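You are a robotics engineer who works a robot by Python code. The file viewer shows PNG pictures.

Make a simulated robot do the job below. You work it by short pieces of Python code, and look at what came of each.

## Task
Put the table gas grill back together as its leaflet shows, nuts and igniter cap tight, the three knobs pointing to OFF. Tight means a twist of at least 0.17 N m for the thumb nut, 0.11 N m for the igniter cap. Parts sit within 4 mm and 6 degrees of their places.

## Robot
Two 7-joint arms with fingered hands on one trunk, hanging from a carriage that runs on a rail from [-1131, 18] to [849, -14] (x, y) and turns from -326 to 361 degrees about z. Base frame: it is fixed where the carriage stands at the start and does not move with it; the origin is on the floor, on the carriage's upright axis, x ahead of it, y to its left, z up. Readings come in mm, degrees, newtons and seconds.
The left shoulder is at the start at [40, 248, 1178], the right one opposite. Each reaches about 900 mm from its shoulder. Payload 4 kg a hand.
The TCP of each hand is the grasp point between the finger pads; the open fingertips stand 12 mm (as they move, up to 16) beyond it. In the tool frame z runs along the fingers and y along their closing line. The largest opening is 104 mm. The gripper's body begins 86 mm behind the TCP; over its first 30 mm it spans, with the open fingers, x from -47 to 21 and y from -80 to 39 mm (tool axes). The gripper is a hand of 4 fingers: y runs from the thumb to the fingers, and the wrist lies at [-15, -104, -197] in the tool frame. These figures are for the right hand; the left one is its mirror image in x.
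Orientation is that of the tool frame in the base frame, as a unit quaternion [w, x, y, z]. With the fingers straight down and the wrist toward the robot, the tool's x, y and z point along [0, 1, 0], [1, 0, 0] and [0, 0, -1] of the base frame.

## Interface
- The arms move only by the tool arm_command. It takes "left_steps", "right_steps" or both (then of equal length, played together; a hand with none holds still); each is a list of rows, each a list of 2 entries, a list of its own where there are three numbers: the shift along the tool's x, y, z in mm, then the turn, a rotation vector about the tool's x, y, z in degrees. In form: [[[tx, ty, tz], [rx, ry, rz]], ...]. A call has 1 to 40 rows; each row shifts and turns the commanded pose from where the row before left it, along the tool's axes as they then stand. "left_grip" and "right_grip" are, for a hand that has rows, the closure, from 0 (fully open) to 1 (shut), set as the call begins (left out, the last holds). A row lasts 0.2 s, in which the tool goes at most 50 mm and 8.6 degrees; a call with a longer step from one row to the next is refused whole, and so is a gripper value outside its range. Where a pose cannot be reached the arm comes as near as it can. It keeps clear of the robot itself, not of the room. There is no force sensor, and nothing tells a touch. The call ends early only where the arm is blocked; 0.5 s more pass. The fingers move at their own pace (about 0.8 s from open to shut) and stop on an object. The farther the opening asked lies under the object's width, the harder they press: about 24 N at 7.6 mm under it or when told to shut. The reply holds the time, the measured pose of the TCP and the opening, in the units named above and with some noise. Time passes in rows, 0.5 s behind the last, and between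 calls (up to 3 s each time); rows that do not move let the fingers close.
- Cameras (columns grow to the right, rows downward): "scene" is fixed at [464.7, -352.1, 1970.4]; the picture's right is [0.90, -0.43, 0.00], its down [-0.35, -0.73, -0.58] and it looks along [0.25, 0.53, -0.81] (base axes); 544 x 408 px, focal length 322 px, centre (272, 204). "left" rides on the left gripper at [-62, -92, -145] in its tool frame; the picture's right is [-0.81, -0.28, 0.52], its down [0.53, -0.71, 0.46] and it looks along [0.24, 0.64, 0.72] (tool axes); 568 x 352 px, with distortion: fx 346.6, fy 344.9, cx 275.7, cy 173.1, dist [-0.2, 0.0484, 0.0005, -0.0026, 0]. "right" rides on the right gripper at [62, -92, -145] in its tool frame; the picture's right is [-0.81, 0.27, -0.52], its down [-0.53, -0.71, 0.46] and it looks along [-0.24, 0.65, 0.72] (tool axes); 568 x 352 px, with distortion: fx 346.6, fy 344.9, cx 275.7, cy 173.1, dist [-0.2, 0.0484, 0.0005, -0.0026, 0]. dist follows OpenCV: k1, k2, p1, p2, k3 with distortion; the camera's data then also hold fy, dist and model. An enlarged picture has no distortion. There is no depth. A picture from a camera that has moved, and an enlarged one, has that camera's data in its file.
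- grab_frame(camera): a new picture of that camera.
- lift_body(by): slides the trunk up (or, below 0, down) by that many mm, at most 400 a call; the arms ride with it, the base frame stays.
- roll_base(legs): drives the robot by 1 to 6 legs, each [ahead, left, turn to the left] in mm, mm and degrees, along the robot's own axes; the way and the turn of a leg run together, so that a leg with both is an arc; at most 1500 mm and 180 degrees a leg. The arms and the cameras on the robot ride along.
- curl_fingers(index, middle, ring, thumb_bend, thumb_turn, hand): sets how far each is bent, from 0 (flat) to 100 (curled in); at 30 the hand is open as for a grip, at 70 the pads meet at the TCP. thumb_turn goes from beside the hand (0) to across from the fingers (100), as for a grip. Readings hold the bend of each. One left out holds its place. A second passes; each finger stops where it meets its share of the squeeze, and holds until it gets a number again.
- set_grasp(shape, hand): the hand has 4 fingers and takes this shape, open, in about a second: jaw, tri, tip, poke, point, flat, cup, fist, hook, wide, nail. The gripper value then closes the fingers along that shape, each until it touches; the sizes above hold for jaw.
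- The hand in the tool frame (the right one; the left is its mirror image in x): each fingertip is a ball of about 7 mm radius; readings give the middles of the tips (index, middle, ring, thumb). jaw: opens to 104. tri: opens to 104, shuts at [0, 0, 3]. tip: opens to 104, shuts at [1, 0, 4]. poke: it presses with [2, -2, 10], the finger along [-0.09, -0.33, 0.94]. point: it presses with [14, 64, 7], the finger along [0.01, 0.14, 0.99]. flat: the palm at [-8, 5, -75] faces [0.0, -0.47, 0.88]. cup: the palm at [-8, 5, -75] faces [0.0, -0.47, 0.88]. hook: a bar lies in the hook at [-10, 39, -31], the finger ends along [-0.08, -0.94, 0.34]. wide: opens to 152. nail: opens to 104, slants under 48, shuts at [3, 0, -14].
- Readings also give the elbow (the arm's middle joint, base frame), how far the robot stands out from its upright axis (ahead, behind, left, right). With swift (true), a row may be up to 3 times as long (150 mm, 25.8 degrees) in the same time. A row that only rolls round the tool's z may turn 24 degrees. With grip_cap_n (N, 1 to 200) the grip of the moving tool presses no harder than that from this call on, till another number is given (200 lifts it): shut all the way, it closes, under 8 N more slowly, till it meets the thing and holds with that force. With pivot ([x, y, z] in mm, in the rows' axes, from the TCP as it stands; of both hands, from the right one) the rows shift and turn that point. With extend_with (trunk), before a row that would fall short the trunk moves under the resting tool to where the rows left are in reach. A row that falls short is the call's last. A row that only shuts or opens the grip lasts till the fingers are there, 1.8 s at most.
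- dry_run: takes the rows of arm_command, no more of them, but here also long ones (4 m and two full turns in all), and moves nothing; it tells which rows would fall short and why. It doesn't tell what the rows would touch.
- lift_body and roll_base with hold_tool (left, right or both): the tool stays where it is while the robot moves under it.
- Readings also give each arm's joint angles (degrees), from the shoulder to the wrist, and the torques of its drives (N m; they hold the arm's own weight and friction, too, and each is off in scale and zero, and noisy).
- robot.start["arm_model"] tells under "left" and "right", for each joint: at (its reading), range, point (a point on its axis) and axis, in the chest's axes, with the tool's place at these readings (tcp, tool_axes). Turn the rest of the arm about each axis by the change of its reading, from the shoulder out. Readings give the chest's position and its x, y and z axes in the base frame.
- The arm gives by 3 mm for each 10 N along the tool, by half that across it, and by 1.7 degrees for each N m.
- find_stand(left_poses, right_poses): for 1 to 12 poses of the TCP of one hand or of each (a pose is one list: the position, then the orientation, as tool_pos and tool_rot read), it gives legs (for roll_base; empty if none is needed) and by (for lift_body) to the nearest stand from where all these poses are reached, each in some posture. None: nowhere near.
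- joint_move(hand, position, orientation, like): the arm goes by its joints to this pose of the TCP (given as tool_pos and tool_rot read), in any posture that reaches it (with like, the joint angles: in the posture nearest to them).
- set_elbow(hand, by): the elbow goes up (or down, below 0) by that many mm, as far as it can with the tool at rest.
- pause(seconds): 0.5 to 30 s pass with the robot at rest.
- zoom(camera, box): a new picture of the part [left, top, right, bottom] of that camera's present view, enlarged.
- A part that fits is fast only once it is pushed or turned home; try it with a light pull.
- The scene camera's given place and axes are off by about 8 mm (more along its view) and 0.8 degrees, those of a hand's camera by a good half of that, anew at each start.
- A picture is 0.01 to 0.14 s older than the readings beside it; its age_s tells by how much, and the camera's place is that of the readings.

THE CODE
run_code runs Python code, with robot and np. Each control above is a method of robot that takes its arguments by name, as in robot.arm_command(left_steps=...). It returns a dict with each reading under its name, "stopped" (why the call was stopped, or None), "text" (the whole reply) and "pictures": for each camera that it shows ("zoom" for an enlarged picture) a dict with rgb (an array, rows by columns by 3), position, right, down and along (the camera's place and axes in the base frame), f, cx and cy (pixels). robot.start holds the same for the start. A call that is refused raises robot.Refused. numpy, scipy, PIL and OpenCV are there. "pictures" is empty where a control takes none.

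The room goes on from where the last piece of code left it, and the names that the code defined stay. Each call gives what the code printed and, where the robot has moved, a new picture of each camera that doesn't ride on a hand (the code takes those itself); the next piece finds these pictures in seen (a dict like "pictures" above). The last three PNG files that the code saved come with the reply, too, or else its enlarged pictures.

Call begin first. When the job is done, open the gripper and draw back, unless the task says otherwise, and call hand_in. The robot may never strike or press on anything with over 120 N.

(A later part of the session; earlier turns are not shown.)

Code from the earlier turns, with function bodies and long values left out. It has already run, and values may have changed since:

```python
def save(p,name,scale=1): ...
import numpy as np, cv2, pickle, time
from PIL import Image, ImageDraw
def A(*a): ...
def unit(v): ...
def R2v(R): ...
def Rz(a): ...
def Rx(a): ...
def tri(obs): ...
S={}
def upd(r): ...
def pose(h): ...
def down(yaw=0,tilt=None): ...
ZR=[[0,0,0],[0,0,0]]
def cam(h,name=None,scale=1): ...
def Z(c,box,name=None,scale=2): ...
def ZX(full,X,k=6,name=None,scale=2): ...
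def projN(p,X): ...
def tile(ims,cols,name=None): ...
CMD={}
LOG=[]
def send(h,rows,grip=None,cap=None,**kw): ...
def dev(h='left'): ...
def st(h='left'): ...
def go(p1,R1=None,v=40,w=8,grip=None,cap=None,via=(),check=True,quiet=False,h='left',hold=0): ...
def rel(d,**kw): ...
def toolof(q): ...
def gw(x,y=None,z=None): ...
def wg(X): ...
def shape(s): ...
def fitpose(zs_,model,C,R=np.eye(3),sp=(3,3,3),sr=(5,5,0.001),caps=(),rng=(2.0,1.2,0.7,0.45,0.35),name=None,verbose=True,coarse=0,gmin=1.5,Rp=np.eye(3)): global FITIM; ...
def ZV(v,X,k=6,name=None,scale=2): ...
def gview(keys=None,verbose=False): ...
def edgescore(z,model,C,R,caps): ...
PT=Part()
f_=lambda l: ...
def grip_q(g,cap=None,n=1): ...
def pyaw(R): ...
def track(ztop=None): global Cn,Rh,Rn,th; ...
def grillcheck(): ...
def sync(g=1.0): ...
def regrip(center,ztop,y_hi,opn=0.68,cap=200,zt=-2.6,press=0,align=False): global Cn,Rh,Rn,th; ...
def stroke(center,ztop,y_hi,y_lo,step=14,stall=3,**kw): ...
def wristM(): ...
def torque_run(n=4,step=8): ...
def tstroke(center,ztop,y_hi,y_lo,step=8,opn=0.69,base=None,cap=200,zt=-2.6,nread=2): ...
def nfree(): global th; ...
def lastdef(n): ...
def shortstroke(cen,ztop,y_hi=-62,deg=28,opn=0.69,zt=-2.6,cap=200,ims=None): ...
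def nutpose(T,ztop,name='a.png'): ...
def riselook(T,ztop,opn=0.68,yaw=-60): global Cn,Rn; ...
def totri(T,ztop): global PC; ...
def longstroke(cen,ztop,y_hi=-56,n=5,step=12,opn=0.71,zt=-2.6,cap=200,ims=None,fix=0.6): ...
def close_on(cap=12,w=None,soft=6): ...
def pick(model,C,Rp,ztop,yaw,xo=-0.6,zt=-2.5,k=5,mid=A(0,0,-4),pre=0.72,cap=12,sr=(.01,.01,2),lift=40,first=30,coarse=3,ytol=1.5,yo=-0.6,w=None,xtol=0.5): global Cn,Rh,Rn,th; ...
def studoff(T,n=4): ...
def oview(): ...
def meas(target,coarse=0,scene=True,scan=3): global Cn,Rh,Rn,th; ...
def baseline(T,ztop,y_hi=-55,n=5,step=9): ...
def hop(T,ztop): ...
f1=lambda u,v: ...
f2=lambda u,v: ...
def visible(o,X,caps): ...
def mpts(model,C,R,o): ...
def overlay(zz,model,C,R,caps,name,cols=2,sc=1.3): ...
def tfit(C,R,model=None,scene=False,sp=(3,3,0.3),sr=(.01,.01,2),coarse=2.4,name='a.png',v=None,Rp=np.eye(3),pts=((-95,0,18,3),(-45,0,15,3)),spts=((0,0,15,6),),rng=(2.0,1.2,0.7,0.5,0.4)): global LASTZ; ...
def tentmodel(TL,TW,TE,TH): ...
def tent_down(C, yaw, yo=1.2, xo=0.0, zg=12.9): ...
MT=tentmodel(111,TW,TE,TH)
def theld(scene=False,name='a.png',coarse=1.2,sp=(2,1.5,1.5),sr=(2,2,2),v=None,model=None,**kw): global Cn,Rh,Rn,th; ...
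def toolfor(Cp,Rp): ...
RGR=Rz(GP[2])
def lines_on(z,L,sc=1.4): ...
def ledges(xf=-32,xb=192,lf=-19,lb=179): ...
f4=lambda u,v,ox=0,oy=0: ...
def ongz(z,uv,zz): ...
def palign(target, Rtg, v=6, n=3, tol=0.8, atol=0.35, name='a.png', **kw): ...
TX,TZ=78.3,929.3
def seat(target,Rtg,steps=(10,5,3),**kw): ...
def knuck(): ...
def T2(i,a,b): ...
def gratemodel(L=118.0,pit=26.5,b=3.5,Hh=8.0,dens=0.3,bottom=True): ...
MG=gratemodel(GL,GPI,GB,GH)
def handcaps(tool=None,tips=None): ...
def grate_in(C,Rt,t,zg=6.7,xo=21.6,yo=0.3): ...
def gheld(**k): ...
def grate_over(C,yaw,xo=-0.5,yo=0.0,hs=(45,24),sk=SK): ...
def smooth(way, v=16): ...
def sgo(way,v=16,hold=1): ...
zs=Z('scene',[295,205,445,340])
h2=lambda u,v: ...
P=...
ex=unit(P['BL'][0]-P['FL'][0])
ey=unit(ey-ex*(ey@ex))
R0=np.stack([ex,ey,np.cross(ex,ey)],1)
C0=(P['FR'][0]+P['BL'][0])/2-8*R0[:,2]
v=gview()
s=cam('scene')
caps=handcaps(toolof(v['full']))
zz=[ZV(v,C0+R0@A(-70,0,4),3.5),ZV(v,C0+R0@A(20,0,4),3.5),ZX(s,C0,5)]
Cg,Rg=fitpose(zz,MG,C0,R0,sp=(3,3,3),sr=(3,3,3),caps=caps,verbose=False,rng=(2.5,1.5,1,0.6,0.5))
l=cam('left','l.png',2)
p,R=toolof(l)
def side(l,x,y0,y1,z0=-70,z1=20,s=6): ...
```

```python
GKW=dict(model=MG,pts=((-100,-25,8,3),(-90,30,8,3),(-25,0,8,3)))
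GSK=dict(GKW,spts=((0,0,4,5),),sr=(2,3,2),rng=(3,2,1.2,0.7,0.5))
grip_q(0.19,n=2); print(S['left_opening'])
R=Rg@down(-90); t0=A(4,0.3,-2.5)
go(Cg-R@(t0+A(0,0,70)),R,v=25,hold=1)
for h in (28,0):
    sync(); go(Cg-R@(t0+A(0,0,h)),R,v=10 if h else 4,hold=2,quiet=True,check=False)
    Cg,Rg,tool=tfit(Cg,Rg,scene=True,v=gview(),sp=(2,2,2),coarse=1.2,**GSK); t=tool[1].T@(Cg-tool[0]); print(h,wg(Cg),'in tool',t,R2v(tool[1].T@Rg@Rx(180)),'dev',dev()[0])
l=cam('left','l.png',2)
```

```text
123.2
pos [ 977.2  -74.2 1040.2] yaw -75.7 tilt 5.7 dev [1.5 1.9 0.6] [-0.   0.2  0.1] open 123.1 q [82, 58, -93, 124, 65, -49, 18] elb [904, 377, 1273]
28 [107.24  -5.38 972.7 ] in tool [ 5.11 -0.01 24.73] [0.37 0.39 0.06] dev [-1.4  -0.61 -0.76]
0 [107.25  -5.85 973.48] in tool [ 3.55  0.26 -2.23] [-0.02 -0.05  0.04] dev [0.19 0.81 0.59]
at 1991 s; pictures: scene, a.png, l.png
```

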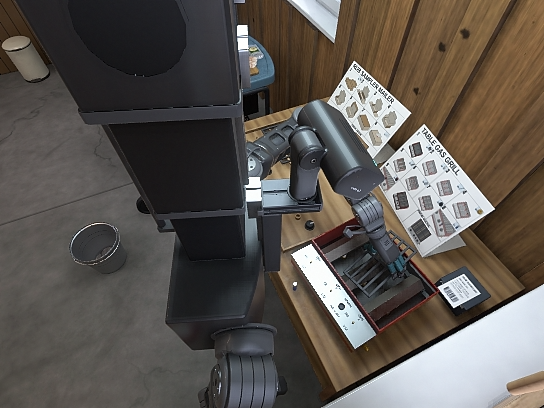

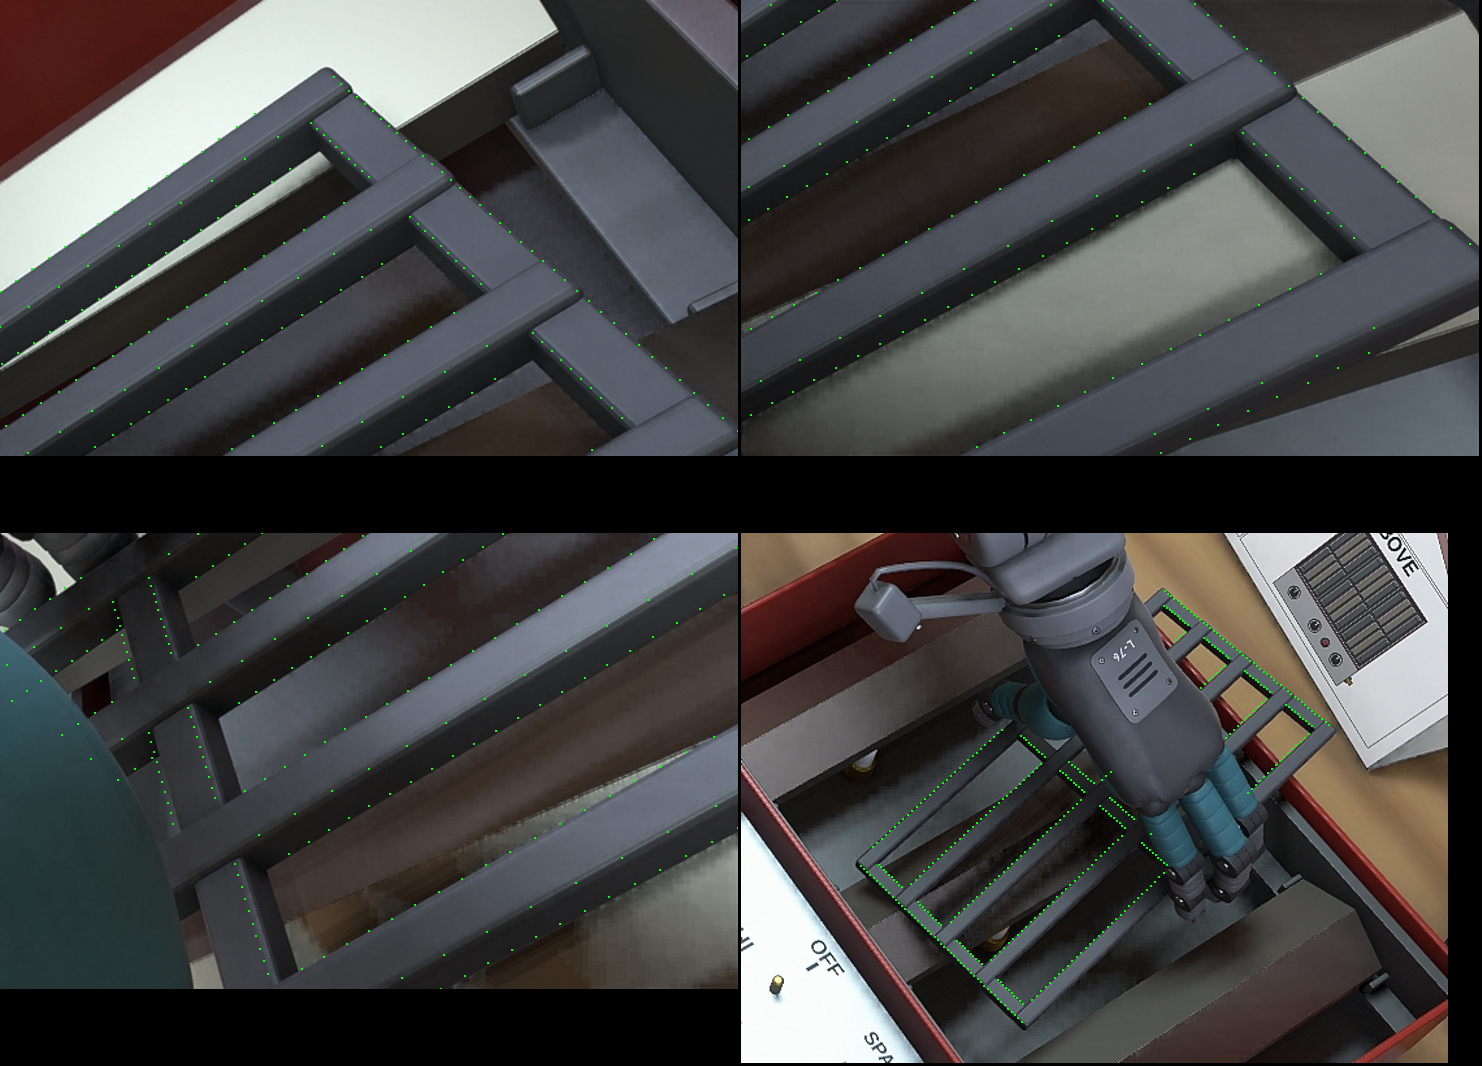

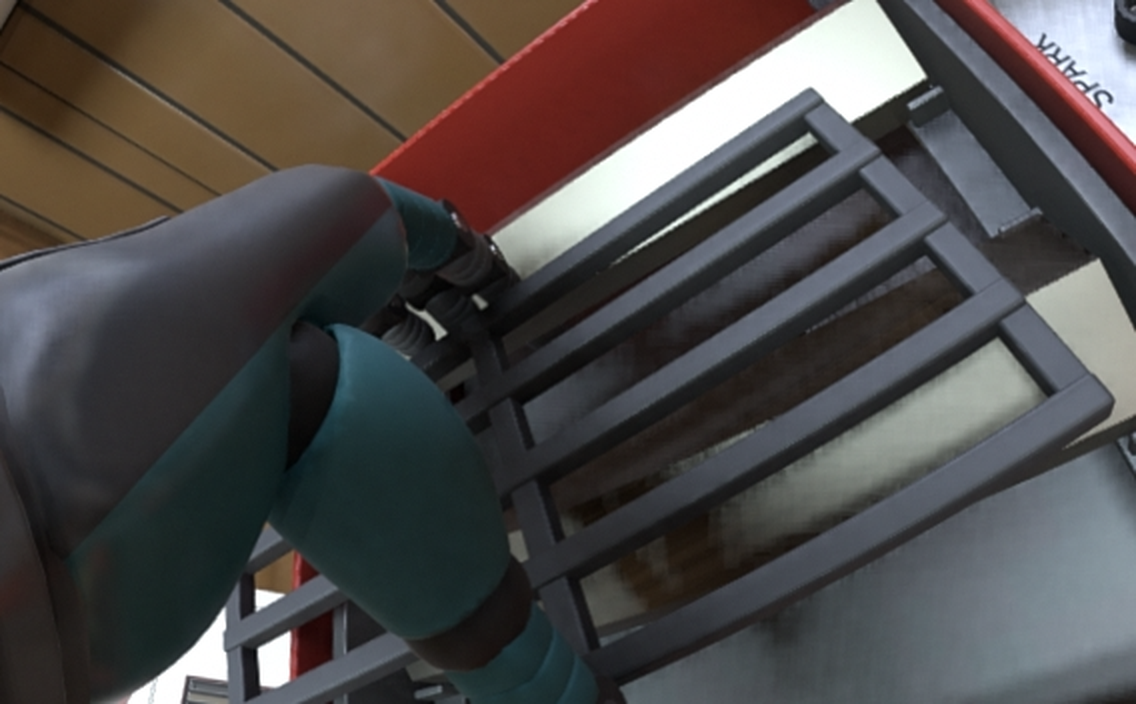

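```python
th=tool[1].T@(Cg-tool[0]); Rh=tool[1].T@Rg
close_on(cap=200,w=114,soft=8); print(S['left_fingertips'])
GH_=dict(coarse=1.2,sr=(2,3,2),rng=(3,2,1.2,0.7,0.5))
gheld(name=None,**GH_)
for d in (6,9): rel((0,0,d),v=2,check=False,hold=1,quiet=True); gheld(name=None,**GH_)
for i in range(2): upd(robot.pause(seconds=3)); gheld(name='a.png' if i else None,**GH_)
print(S['left_fingertips'])
```

```text
closing [110.4, 110.3, 111.1, 110.6] tips [-6.4, 64.2, -0.3] [-0.3, -62.3, -0.4]
[[-6.4, 64.2, -0.3], [10.8, 62.0, 2.2], [27.4, 63.2, -0.4], [-0.3, -62.3, -0.4]]
 part [985.77 -75.28 972.99] yaw 13.95 roll -0.91 pitch -5.45 | in hand [3.67 1.53 0.29] [-0.65 -0.48  0.1 ] open 110.6
 part [986.34 -75.38 972.36] yaw 14.22 roll -1.70 pitch -5.62 | in hand [3.29 1.33 1.36] [-1.1  -0.16  0.08] open 109.5
 part [986.03 -75.82 985.07] yaw 14.02 roll -1.74 pitch -6.50 | in hand [3.52 1.86 1.37] [-1.02  0.68  0.26] open 109.2
 part [987.19 -76.89 981.18] yaw 14.04 roll -3.39 pitch -3.38 | in hand [4.13 3.14 5.06] [-2.65 -2.43  0.13] open 108.5
 part [993.26 -80.02 986.75] yaw 13.90 roll -6.28 pitch -3.99 | in hand [6.06 4.45 7.14] [-5.44 -2.19  0.16] open 80.6
[[-6.6, 44.0, 4.8], [10.4, 47.2, 3.8], [27.2, 43.2, 1.6], [3.4, -35.6, 4.5]]
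at 2003 s; pictures: scene, a.png
```

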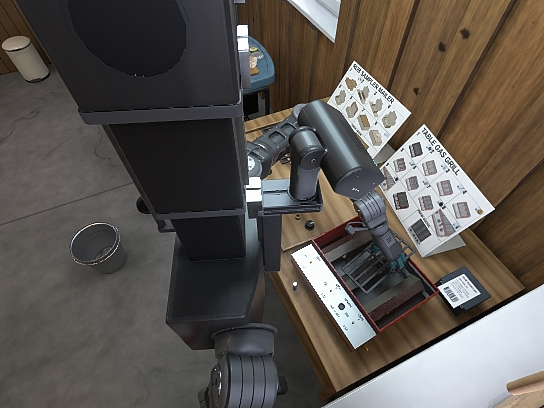

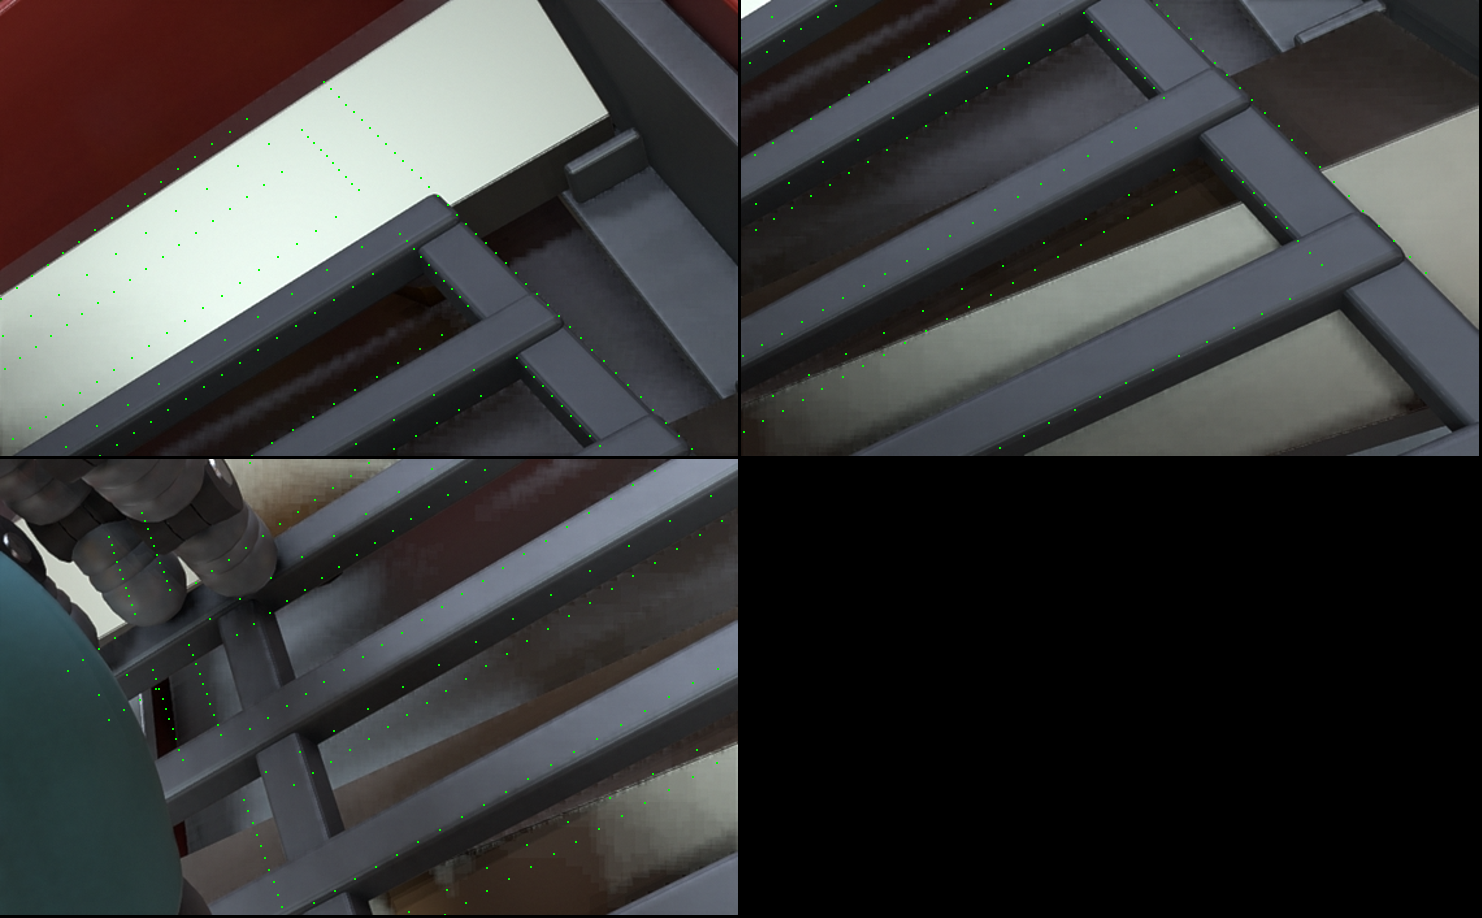

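```python
def gfind(C,R,name='a.png'):
    v=gview(); s=cam('scene'); tool=toolof(v['full']); caps=handcaps(tool)
    zz=[ZV(v,C+R@A(-90,0,4),2.5),ZV(v,C+R@A(-20,0,4),2.5),ZX(s,C,5)]
    best=[]
    for dx in np.arange(-12,12.1,2):
        for dy in np.arange(-16,16.1,1.5):
            for da in (-4,-2,0,2,4):
                C1=C+A(dx,dy,0); R1=Rz(da)@R; best.append((edgescore(zz[2],MG,C1,R1,[]),dx,dy,da))
    best.sort(reverse=True); _,dx,dy,da=best[0]; print(best[:3])
    C1,R1=fitpose(zz[2:],MG,C+A(dx,dy,0),Rz(da)@R,sp=(2,2,1),sr=(1,1,2),caps=caps,verbose=False,rng=(2,1.2,0.8))
    C1,R1=fitpose(zz,MG,C1,R1,sp=(3,3,3),sr=(3,3,3),caps=caps,verbose=False,rng=(3,2,1.2,0.7,0.5))
    overlay(zz,MG,C1,R1,caps,name); print(wg(C1),'yaw',pyaw(R1),R2v(Rz(-pyaw(R1))@R1),'in tool',tool[1].T@(C1-tool[0]))
    return C1,R1
Cg,Rg=gfind(Cg,Rg); l=cam('left','l.png',2); p,R=pose('left'); print(((p+A(S['left_fingertips'])@R.T)-Cg)@Rg, S['left_bend'])
```

```text
[(np.float64(3.496176626864675), np.float64(0.0), np.float64(8.0), -2), (np.float64(3.2424734925832785), np.float64(2.0), np.float64(2.0), -2), (np.float64(3.1663319100807663), np.float64(0.0), np.float64(9.5), -2)]
[108.7    2.18 973.39] yaw 12.452053927600591 [-0.98 -6.02 -0.05] in tool [ 1.53 -9.98 19.88]
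[[ -6.17 -54.51  14.51]
 [ 10.92 -57.2   15.53]
 [ 27.58 -52.7   17.79]
 [  1.42  25.36  15.23]] [42.0, 39.0, 42.0, 41.0, 100.0]
at 2003 s; pictures: a.png, l.png
```

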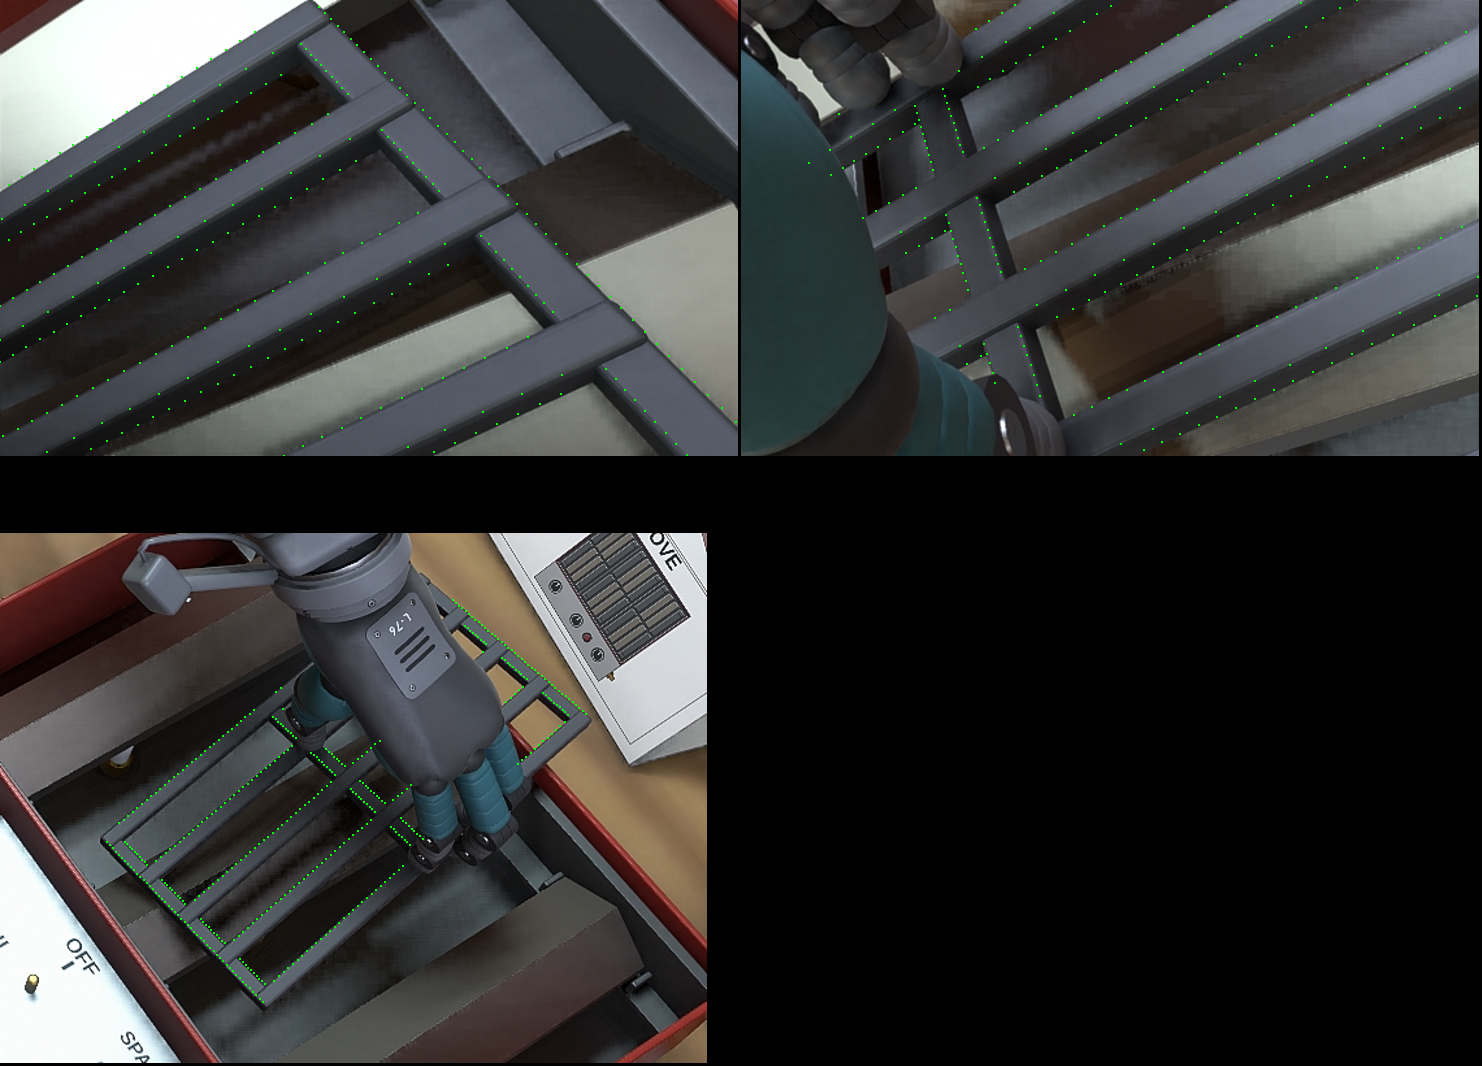

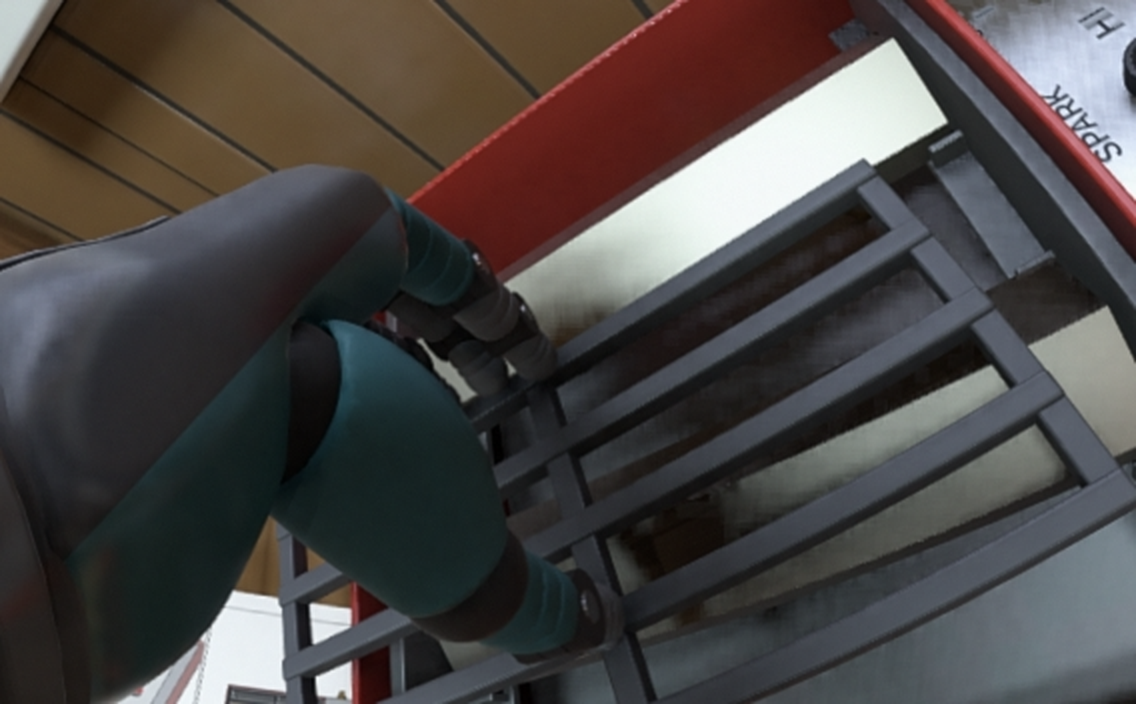

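```python
grip_q(0.42,cap=8,n=2); rel((0,0,20),v=4,check=False,quiet=True); sync(); rel((0,0,45),v=15,quiet=True)
shape('tri'); grip_q(0.38,cap=200,n=3); print(S['left_opening'],S['left_fingertips'],S['left_bend'])
def curl(**k):
    upd(robot.curl_fingers(hand='left',**k)); print('tips',[S['left_fingertips'][i] for i in (0,1,3)],'bend',S['left_bend'],'open',S['left_opening'])
curl(index=45,middle=39,thumb_bend=45)
curl(index=46,middle=40,thumb_bend=44)
l=cam('left','l.png',2); p,R=toolof(l)
tile([side(l,-7.5,-80,0),side(l,-16,10,90)],2,'a.png');
```

```text
65.6 [[-9.8, 39.3, 3.9], [9.2, 38.6, 4.2], [25.4, -6.4, -55.0], [-0.1, -40.1, 3.5]] [45.0, 45.0, 95.0, 45.0, 99.0]
tips [[-6.1, 39.9, 4.2], [10.9, 46.3, 4.8], [-0.1, -40.1, 3.5]] bend [45.0, 39.0, 95.0, 45.0, 99.0] open 65.3
tips [[-6.1, 38.2, 4.5], [11.3, 45.6, 4.0], [0.3, -41.8, 3.1]] bend [46.0, 40.0, 95.0, 43.0, 99.0] open 65.4
at 2012 s; pictures: scene, l.png, a.png
```

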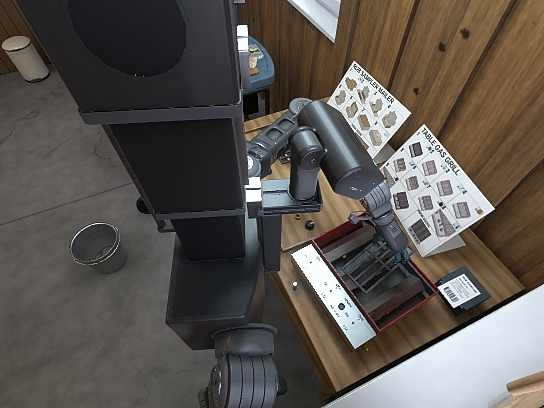

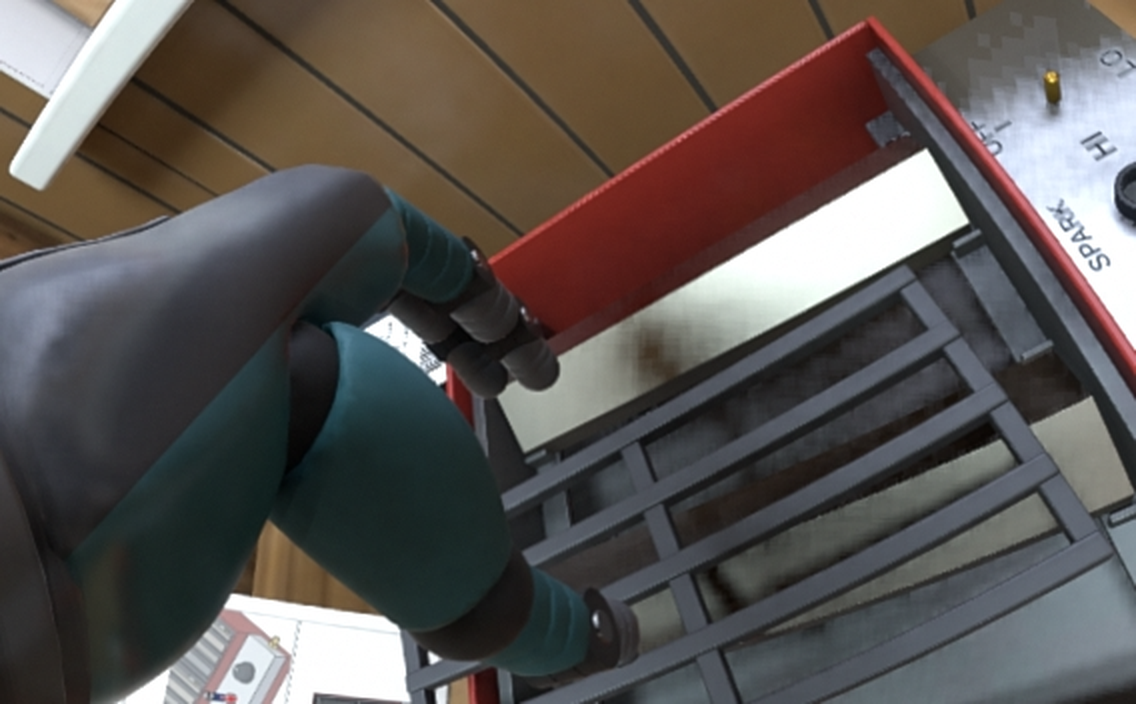

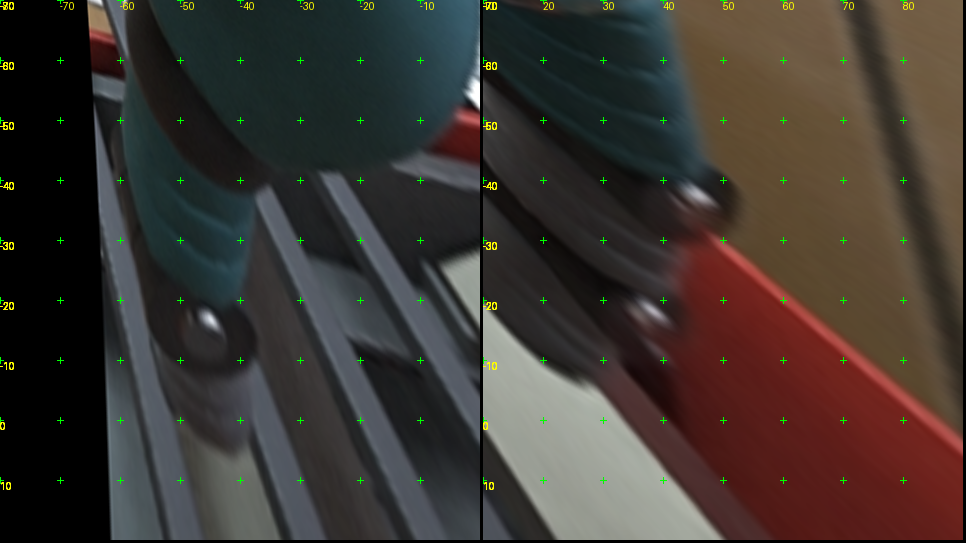

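```python
SK=22.4; T0=A(-3.05,-0.75,0)
def preshape(): curl(index=45.5,middle=39.3,thumb_bend=44.6)
curl(index=40,middle=34,thumb_bend=40); preshape()
GKW=dict(model=MG,pts=((-100,-30,8,3),(-80,20,8,3),(-20,0,8,3)))
GSK=dict(GKW,spts=((0,0,4,5),),sr=(2,3,2),rng=(3,2,1.2,0.7,0.5))
def tipsin(C,R_,tool):
    tips=tool[0]+A(S['left_fingertips'])[[0,1,3]]@tool[1].T; return ((tips-C)@R_).round(1).tolist()
def gapproach(Cg,Rg,hs=(45,24),flat=False):
    def look():
        if flat:
            C,R_,tool=tfit(Cg,Rg,coarse=3.2,**GKW); C[2]=878
        else: C,R_,tool=tfit(Cg,Rg,scene=True,v=gview(),sp=(2,2,2),coarse=1.2,**GSK)
        return C,R_,tool,tool[1].T@(C-tool[0])
    for h in hs:
        R=Rg@down(-90+SK); sync(); go(Cg-R@(T0+A(0,0,h)),R,v=12 if h>30 else 6,hold=2,quiet=True,check=(h>30))
        Cg,Rg,tool,t=look(); print(h,Cg,'in tool',t,'tips',tipsin(Cg,Rg,tool))
    for i in range(5):
        if np.abs((t-T0)[:2]).max()<0.6: break
        rel(R@((t-T0)*A(1,1,0))*0.7,check=False,quiet=True,hold=1); Cg,Rg,tool,t=look(); print('  in tool',t,'tips',tipsin(Cg,Rg,tool))
    return Cg,Rg,t
R=Rg@down(-90+SK); go(Cg-R@(T0+A(0,0,70)),R,v=15,quiet=True)
Cg,Rg,t=gapproach(Cg,Rg); st(); l=cam('left','l.png',2)
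```

```text
tips [[-5.8, 46.1, 4.1], [11.2, 53.8, 4.3], [1.5, -46.8, 2.7]] bend [40.0, 34.0, 95.0, 39.0, 99.0] open 77.6
tips [[-6.5, 40.4, 4.0], [10.9, 46.4, 4.0], [0.5, -42.5, 2.4]] bend [44.0, 39.0, 95.0, 43.0, 99.0] open 67.4
45 [984.94 -65.48 973.66] in tool [-2.76 -2.88 43.61] tips [[13.3, -40.7, 40.3], [31.6, -39.5, 40.3], [-12.3, 38.5, 40.6]]
24 [985.38 -65.61 973.19] in tool [-4.17 -1.32 23.75] tips [[13.6, -39.5, 19.7], [32.0, -38.5, 19.7], [-11.1, 39.9, 21.4]]
  in tool [-3.28 -0.13 24.42] tips [[12.3, -38.8, 20.2], [30.7, -37.8, 20.2], [-12.4, 40.6, 22.2]]
  in tool [-2.36 -0.59 24.16] tips [[11.7, -39.6, 20.0], [30.1, -38.6, 20.0], [-13.1, 39.8, 21.9]]
  in tool [-3.   -1.27 24.42] tips [[12.5, -40.0, 20.2], [30.9, -39.0, 20.2], [-12.3, 39.4, 22.2]]
pos [986.2 -66.2 997.7] yaw -55.6 tilt 5.9 dev [ 1.1 -1.  -0.1] [-0.2  0.1 -0.3] open 67.4 q [76, 56, -95, 126, 41, -55, 48] elb [904, 374, 1251]
at 2019 s; pictures: scene, a.png, l.png
```

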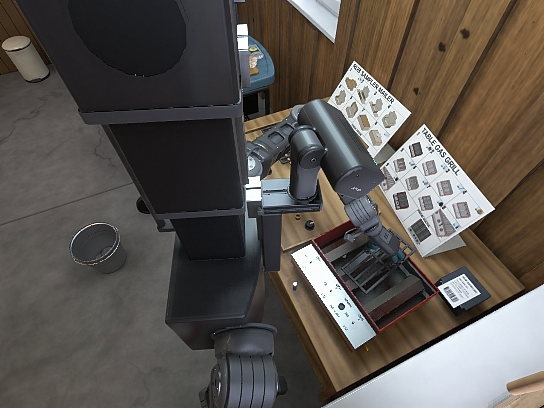

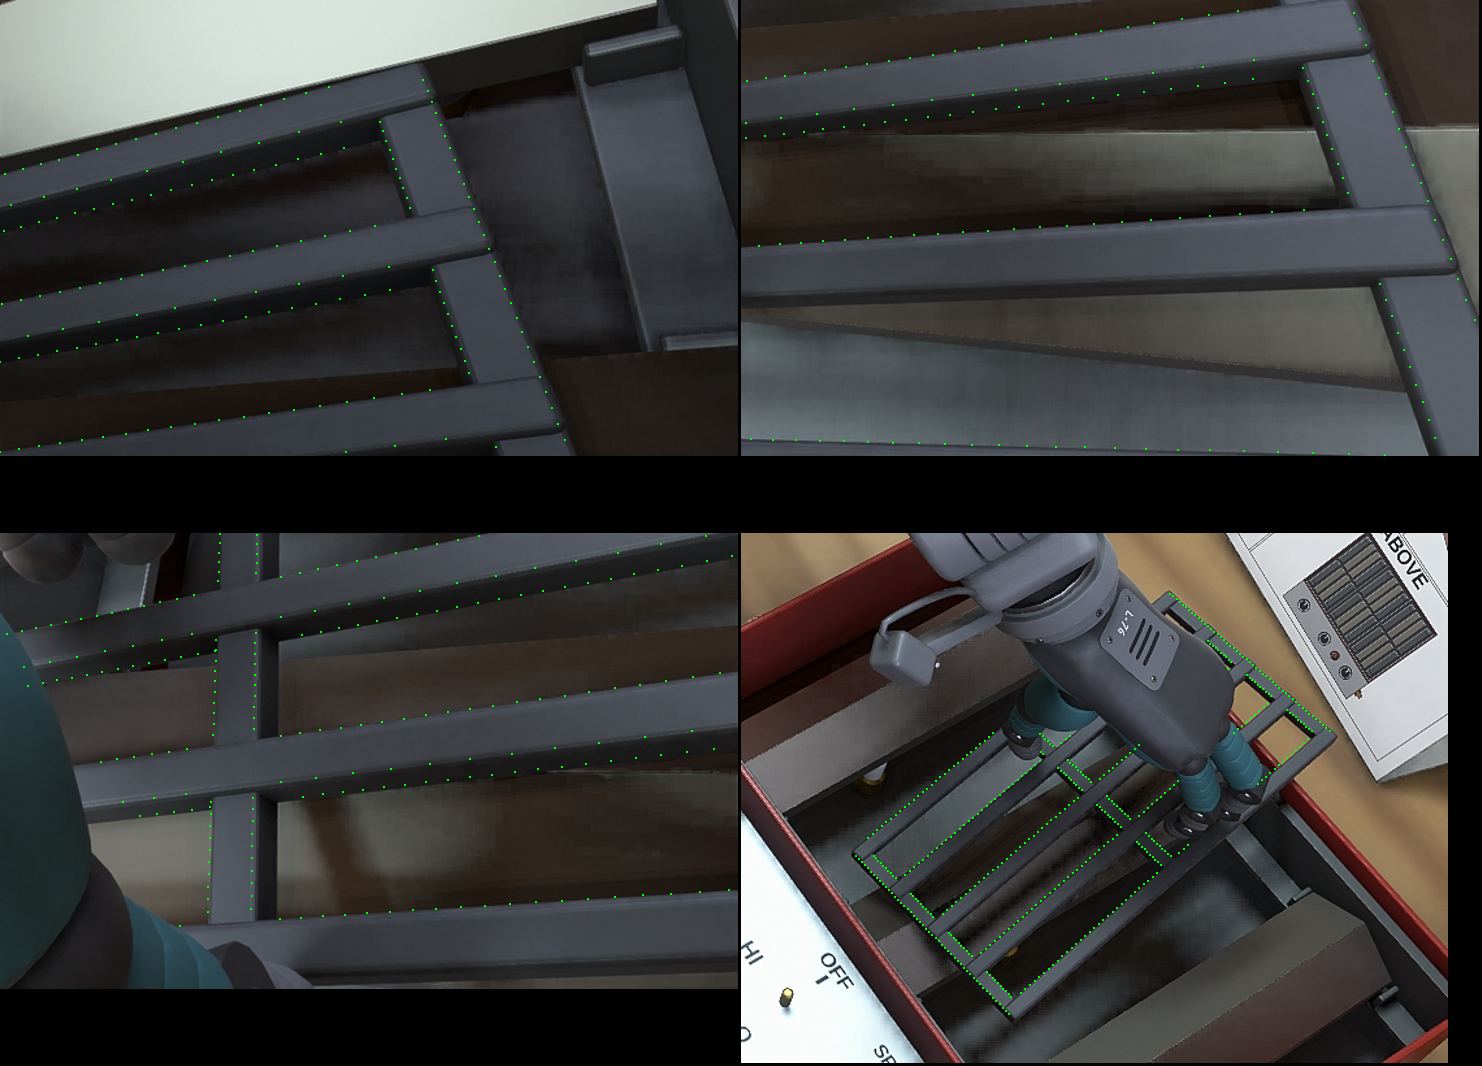

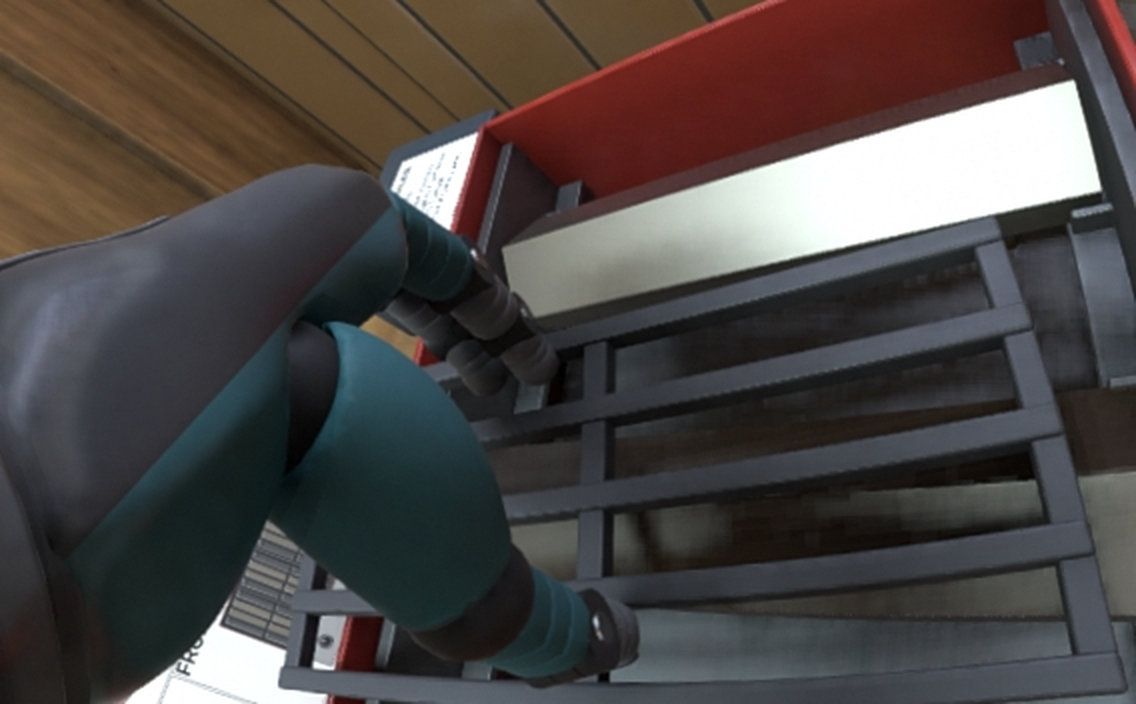

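```python
def gnow(flat=False,name='a.png'):
    global Cg,Rg
    if flat:
        Cg,Rg,tool=tfit(Cg,Rg,coarse=1.2,name=name,**GKW); Cg[2]=878
    else: Cg,Rg,tool=tfit(Cg,Rg,scene=True,v=gview(),sp=(2,2,2),coarse=1.2,name=name,**GSK)
    t=tool[1].T@(Cg-tool[0]); print('grate',Cg,'in tool',t,'tips',tipsin(Cg,Rg,tool),'dev',dev()[0].round(1),dev()[1].round(1)); return tool,t
curl(index=47,middle=40.3,thumb_bend=45.3)
tool,t=gnow()
for h in (15,10,7.5):
    rel(CMD['left'][1]@A(0,0,t[2]-h),v=2,check=False,quiet=True,hold=1); tool,t=gnow()
    if t[2]>h+2: print('held up'); break
l=cam('left','l.png',2)
```

```text
tips [[-4.5, 37.2, 3.7], [11.6, 45.9, 3.9], [0.0, -40.0, 3.2]] bend [46.0, 40.0, 95.0, 44.0, 99.0] open 63.0
grate [985.14 -65.35 973.12] in tool [-3.   -1.3  24.47] tips [[13.2, -36.3, 20.6], [31.4, -38.3, 20.3], [-11.8, 36.9, 21.5]] dev [ 1.1 -1.  -0. ] [-0.2  0.1 -0.3]
grate [985.75 -65.58 972.98] in tool [-3.92 -1.01 15.8 ] tips [[13.1, -35.7, 12.0], [32.1, -37.7, 11.6], [-11.0, 37.5, 12.9]] dev [1.6 0.7 0.3] [-0.2 -0.  -0.3]
grate [985.96 -65.52 972.81] in tool [-4.08 -1.01  9.55] tips [[10.4, -40.2, 5.6], [32.3, -37.5, 5.2], [-11.5, 38.6, 7.3]] dev [ 1.6  1.2 -0.1] [-0.1  0.  -0.3]
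grate [985.09 -66.35 973.29] in tool [-4.54 -0.05  7.8 ] tips [[10.7, -36.6, 4.5], [31.4, -37.6, 2.3], [-12.8, 37.8, 5.5]] dev [1.3 0.8 0.6] [-0.1 -0.1 -0. ]
at 2024 s; pictures: scene, a.png, l.png
```

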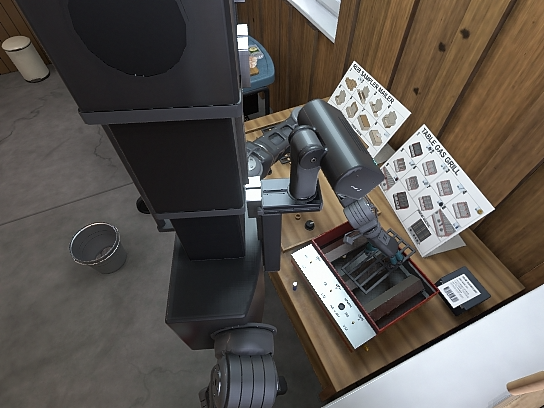

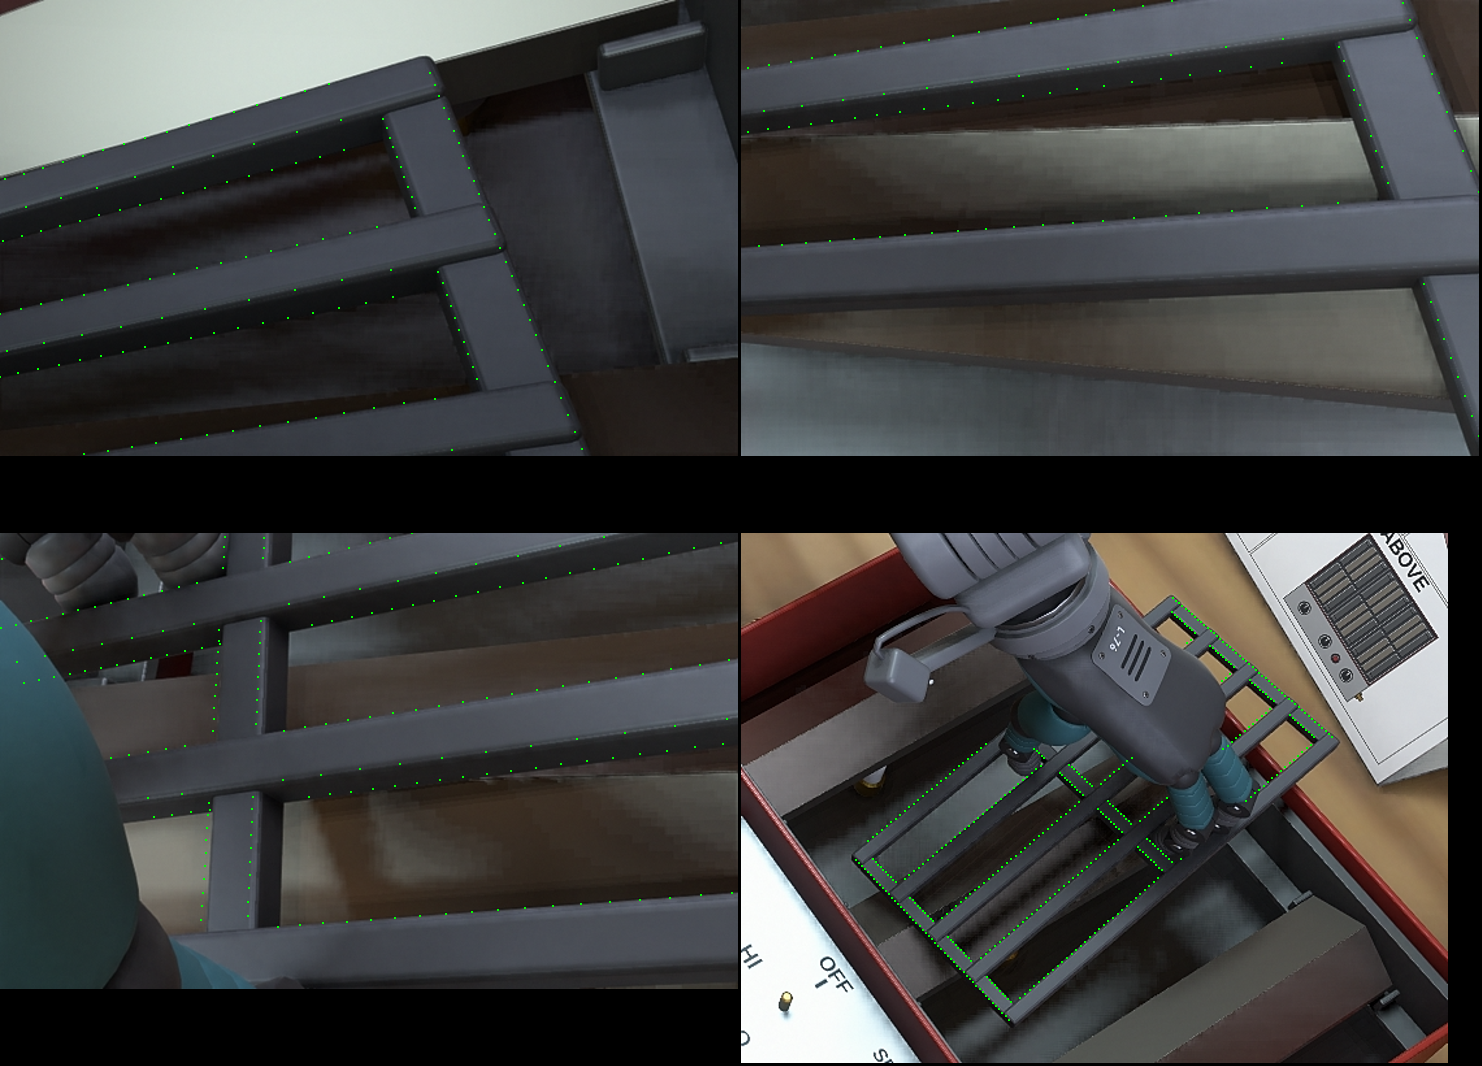

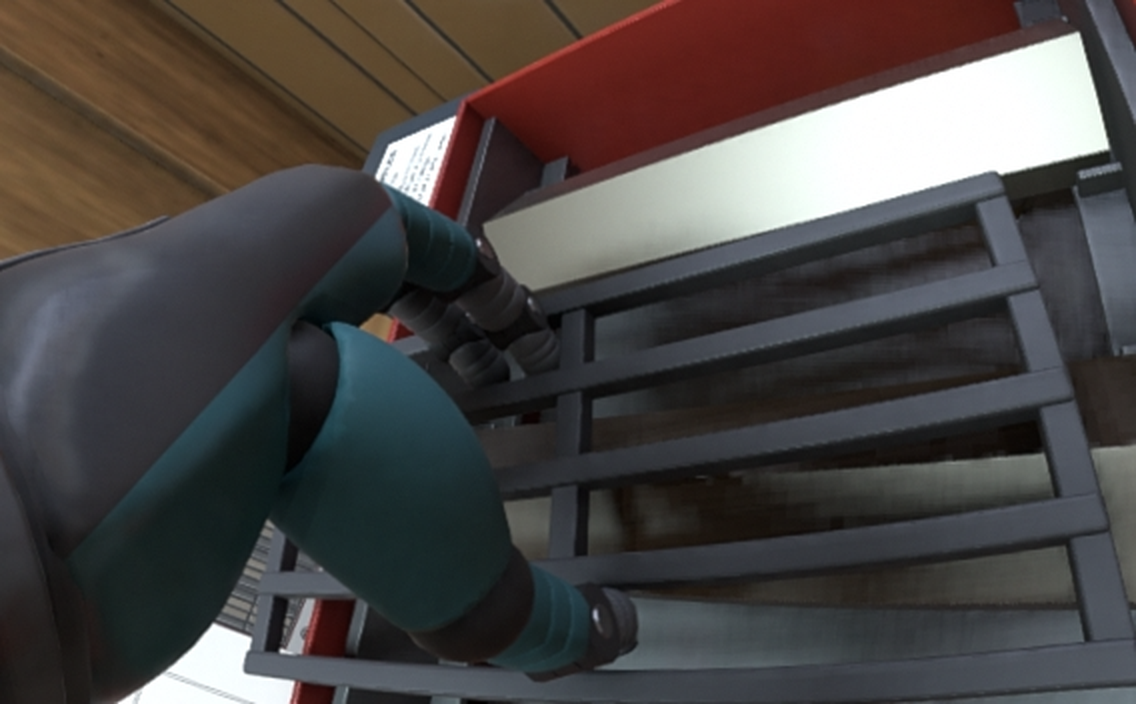

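```python
rel(CMD['left'][1]@A(0,0,2.5),v=1.3,check=False,quiet=True,hold=1); tool,t=gnow(name=None)
th=t.copy(); Rh=tool[1].T@Rg
send('left',[ZR],cap=200)
curl(index=70,middle=70,thumb_bend=70); upd(robot.pause(seconds=1)); print(S['left_fingertips'],S['left_bend'],S['left_opening'])
gheld(name=None,**GH_)
for d in (6,9): rel((0,0,d),v=2,check=False,hold=1,quiet=True); gheld(name=None,**GH_)
upd(robot.pause(seconds=2)); gheld(**GH_); print(S['left_fingertips'],S['left_bend'])
```

```text
grate [985.4  -66.89 973.48] in tool [-3.3  -1.08  6.36] tips [[16.0, -35.2, 1.9], [31.9, -36.9, 3.6], [-11.8, 37.1, 3.7]] dev [ 1.7 -1.   1.7] [ 0.1 -0.1 -0.4]
tips [[-5.4, 35.8, 5.3], [13.6, 44.0, 3.4], [-1.4, -38.5, 3.8]] bend [47.0, 42.0, 95.0, 42.0, 99.0] open 60.4
[[-5.4, 35.8, 5.3], [13.6, 44.0, 3.4], [25.4, -6.4, -55.0], [-1.4, -38.5, 3.8]] [47.0, 42.0, 95.0, 42.0, 99.0] 60.4
 part [985.72 -65.98 972.27] yaw 12.04 roll -0.74 pitch -5.87 | in hand [-3.97 -1.01  7.25] [-0.68 -0.32 22.22] open 60.4
 part [984.12 -64.06 974.15] yaw 14.86 roll -3.26 pitch -9.51 | in hand [-3.83 -2.78  8.65] [-3.74  2.98 19.67] open 59.5
 part [982.85 -63.73 984.63] yaw 14.77 roll -4.48 pitch -10.42 | in hand [-4.55 -3.86  8.02] [-4.99  3.64 19.91] open 59.3
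 part [983.55 -64.2  983.29] yaw 14.20 roll -5.58 pitch -10.24 | in hand [-4.32 -2.98  8.98] [-6.2   3.18 20.5 ] open 59.3
[[-5.1, 35.4, 4.8], [13.6, 41.4, 4.7], [25.4, -6.4, -55.0], [-2.3, -39.0, 4.7]] [47.0, 44.0, 95.0, 42.0, 98.0]
at 2032 s; pictures: scene, a.png
```

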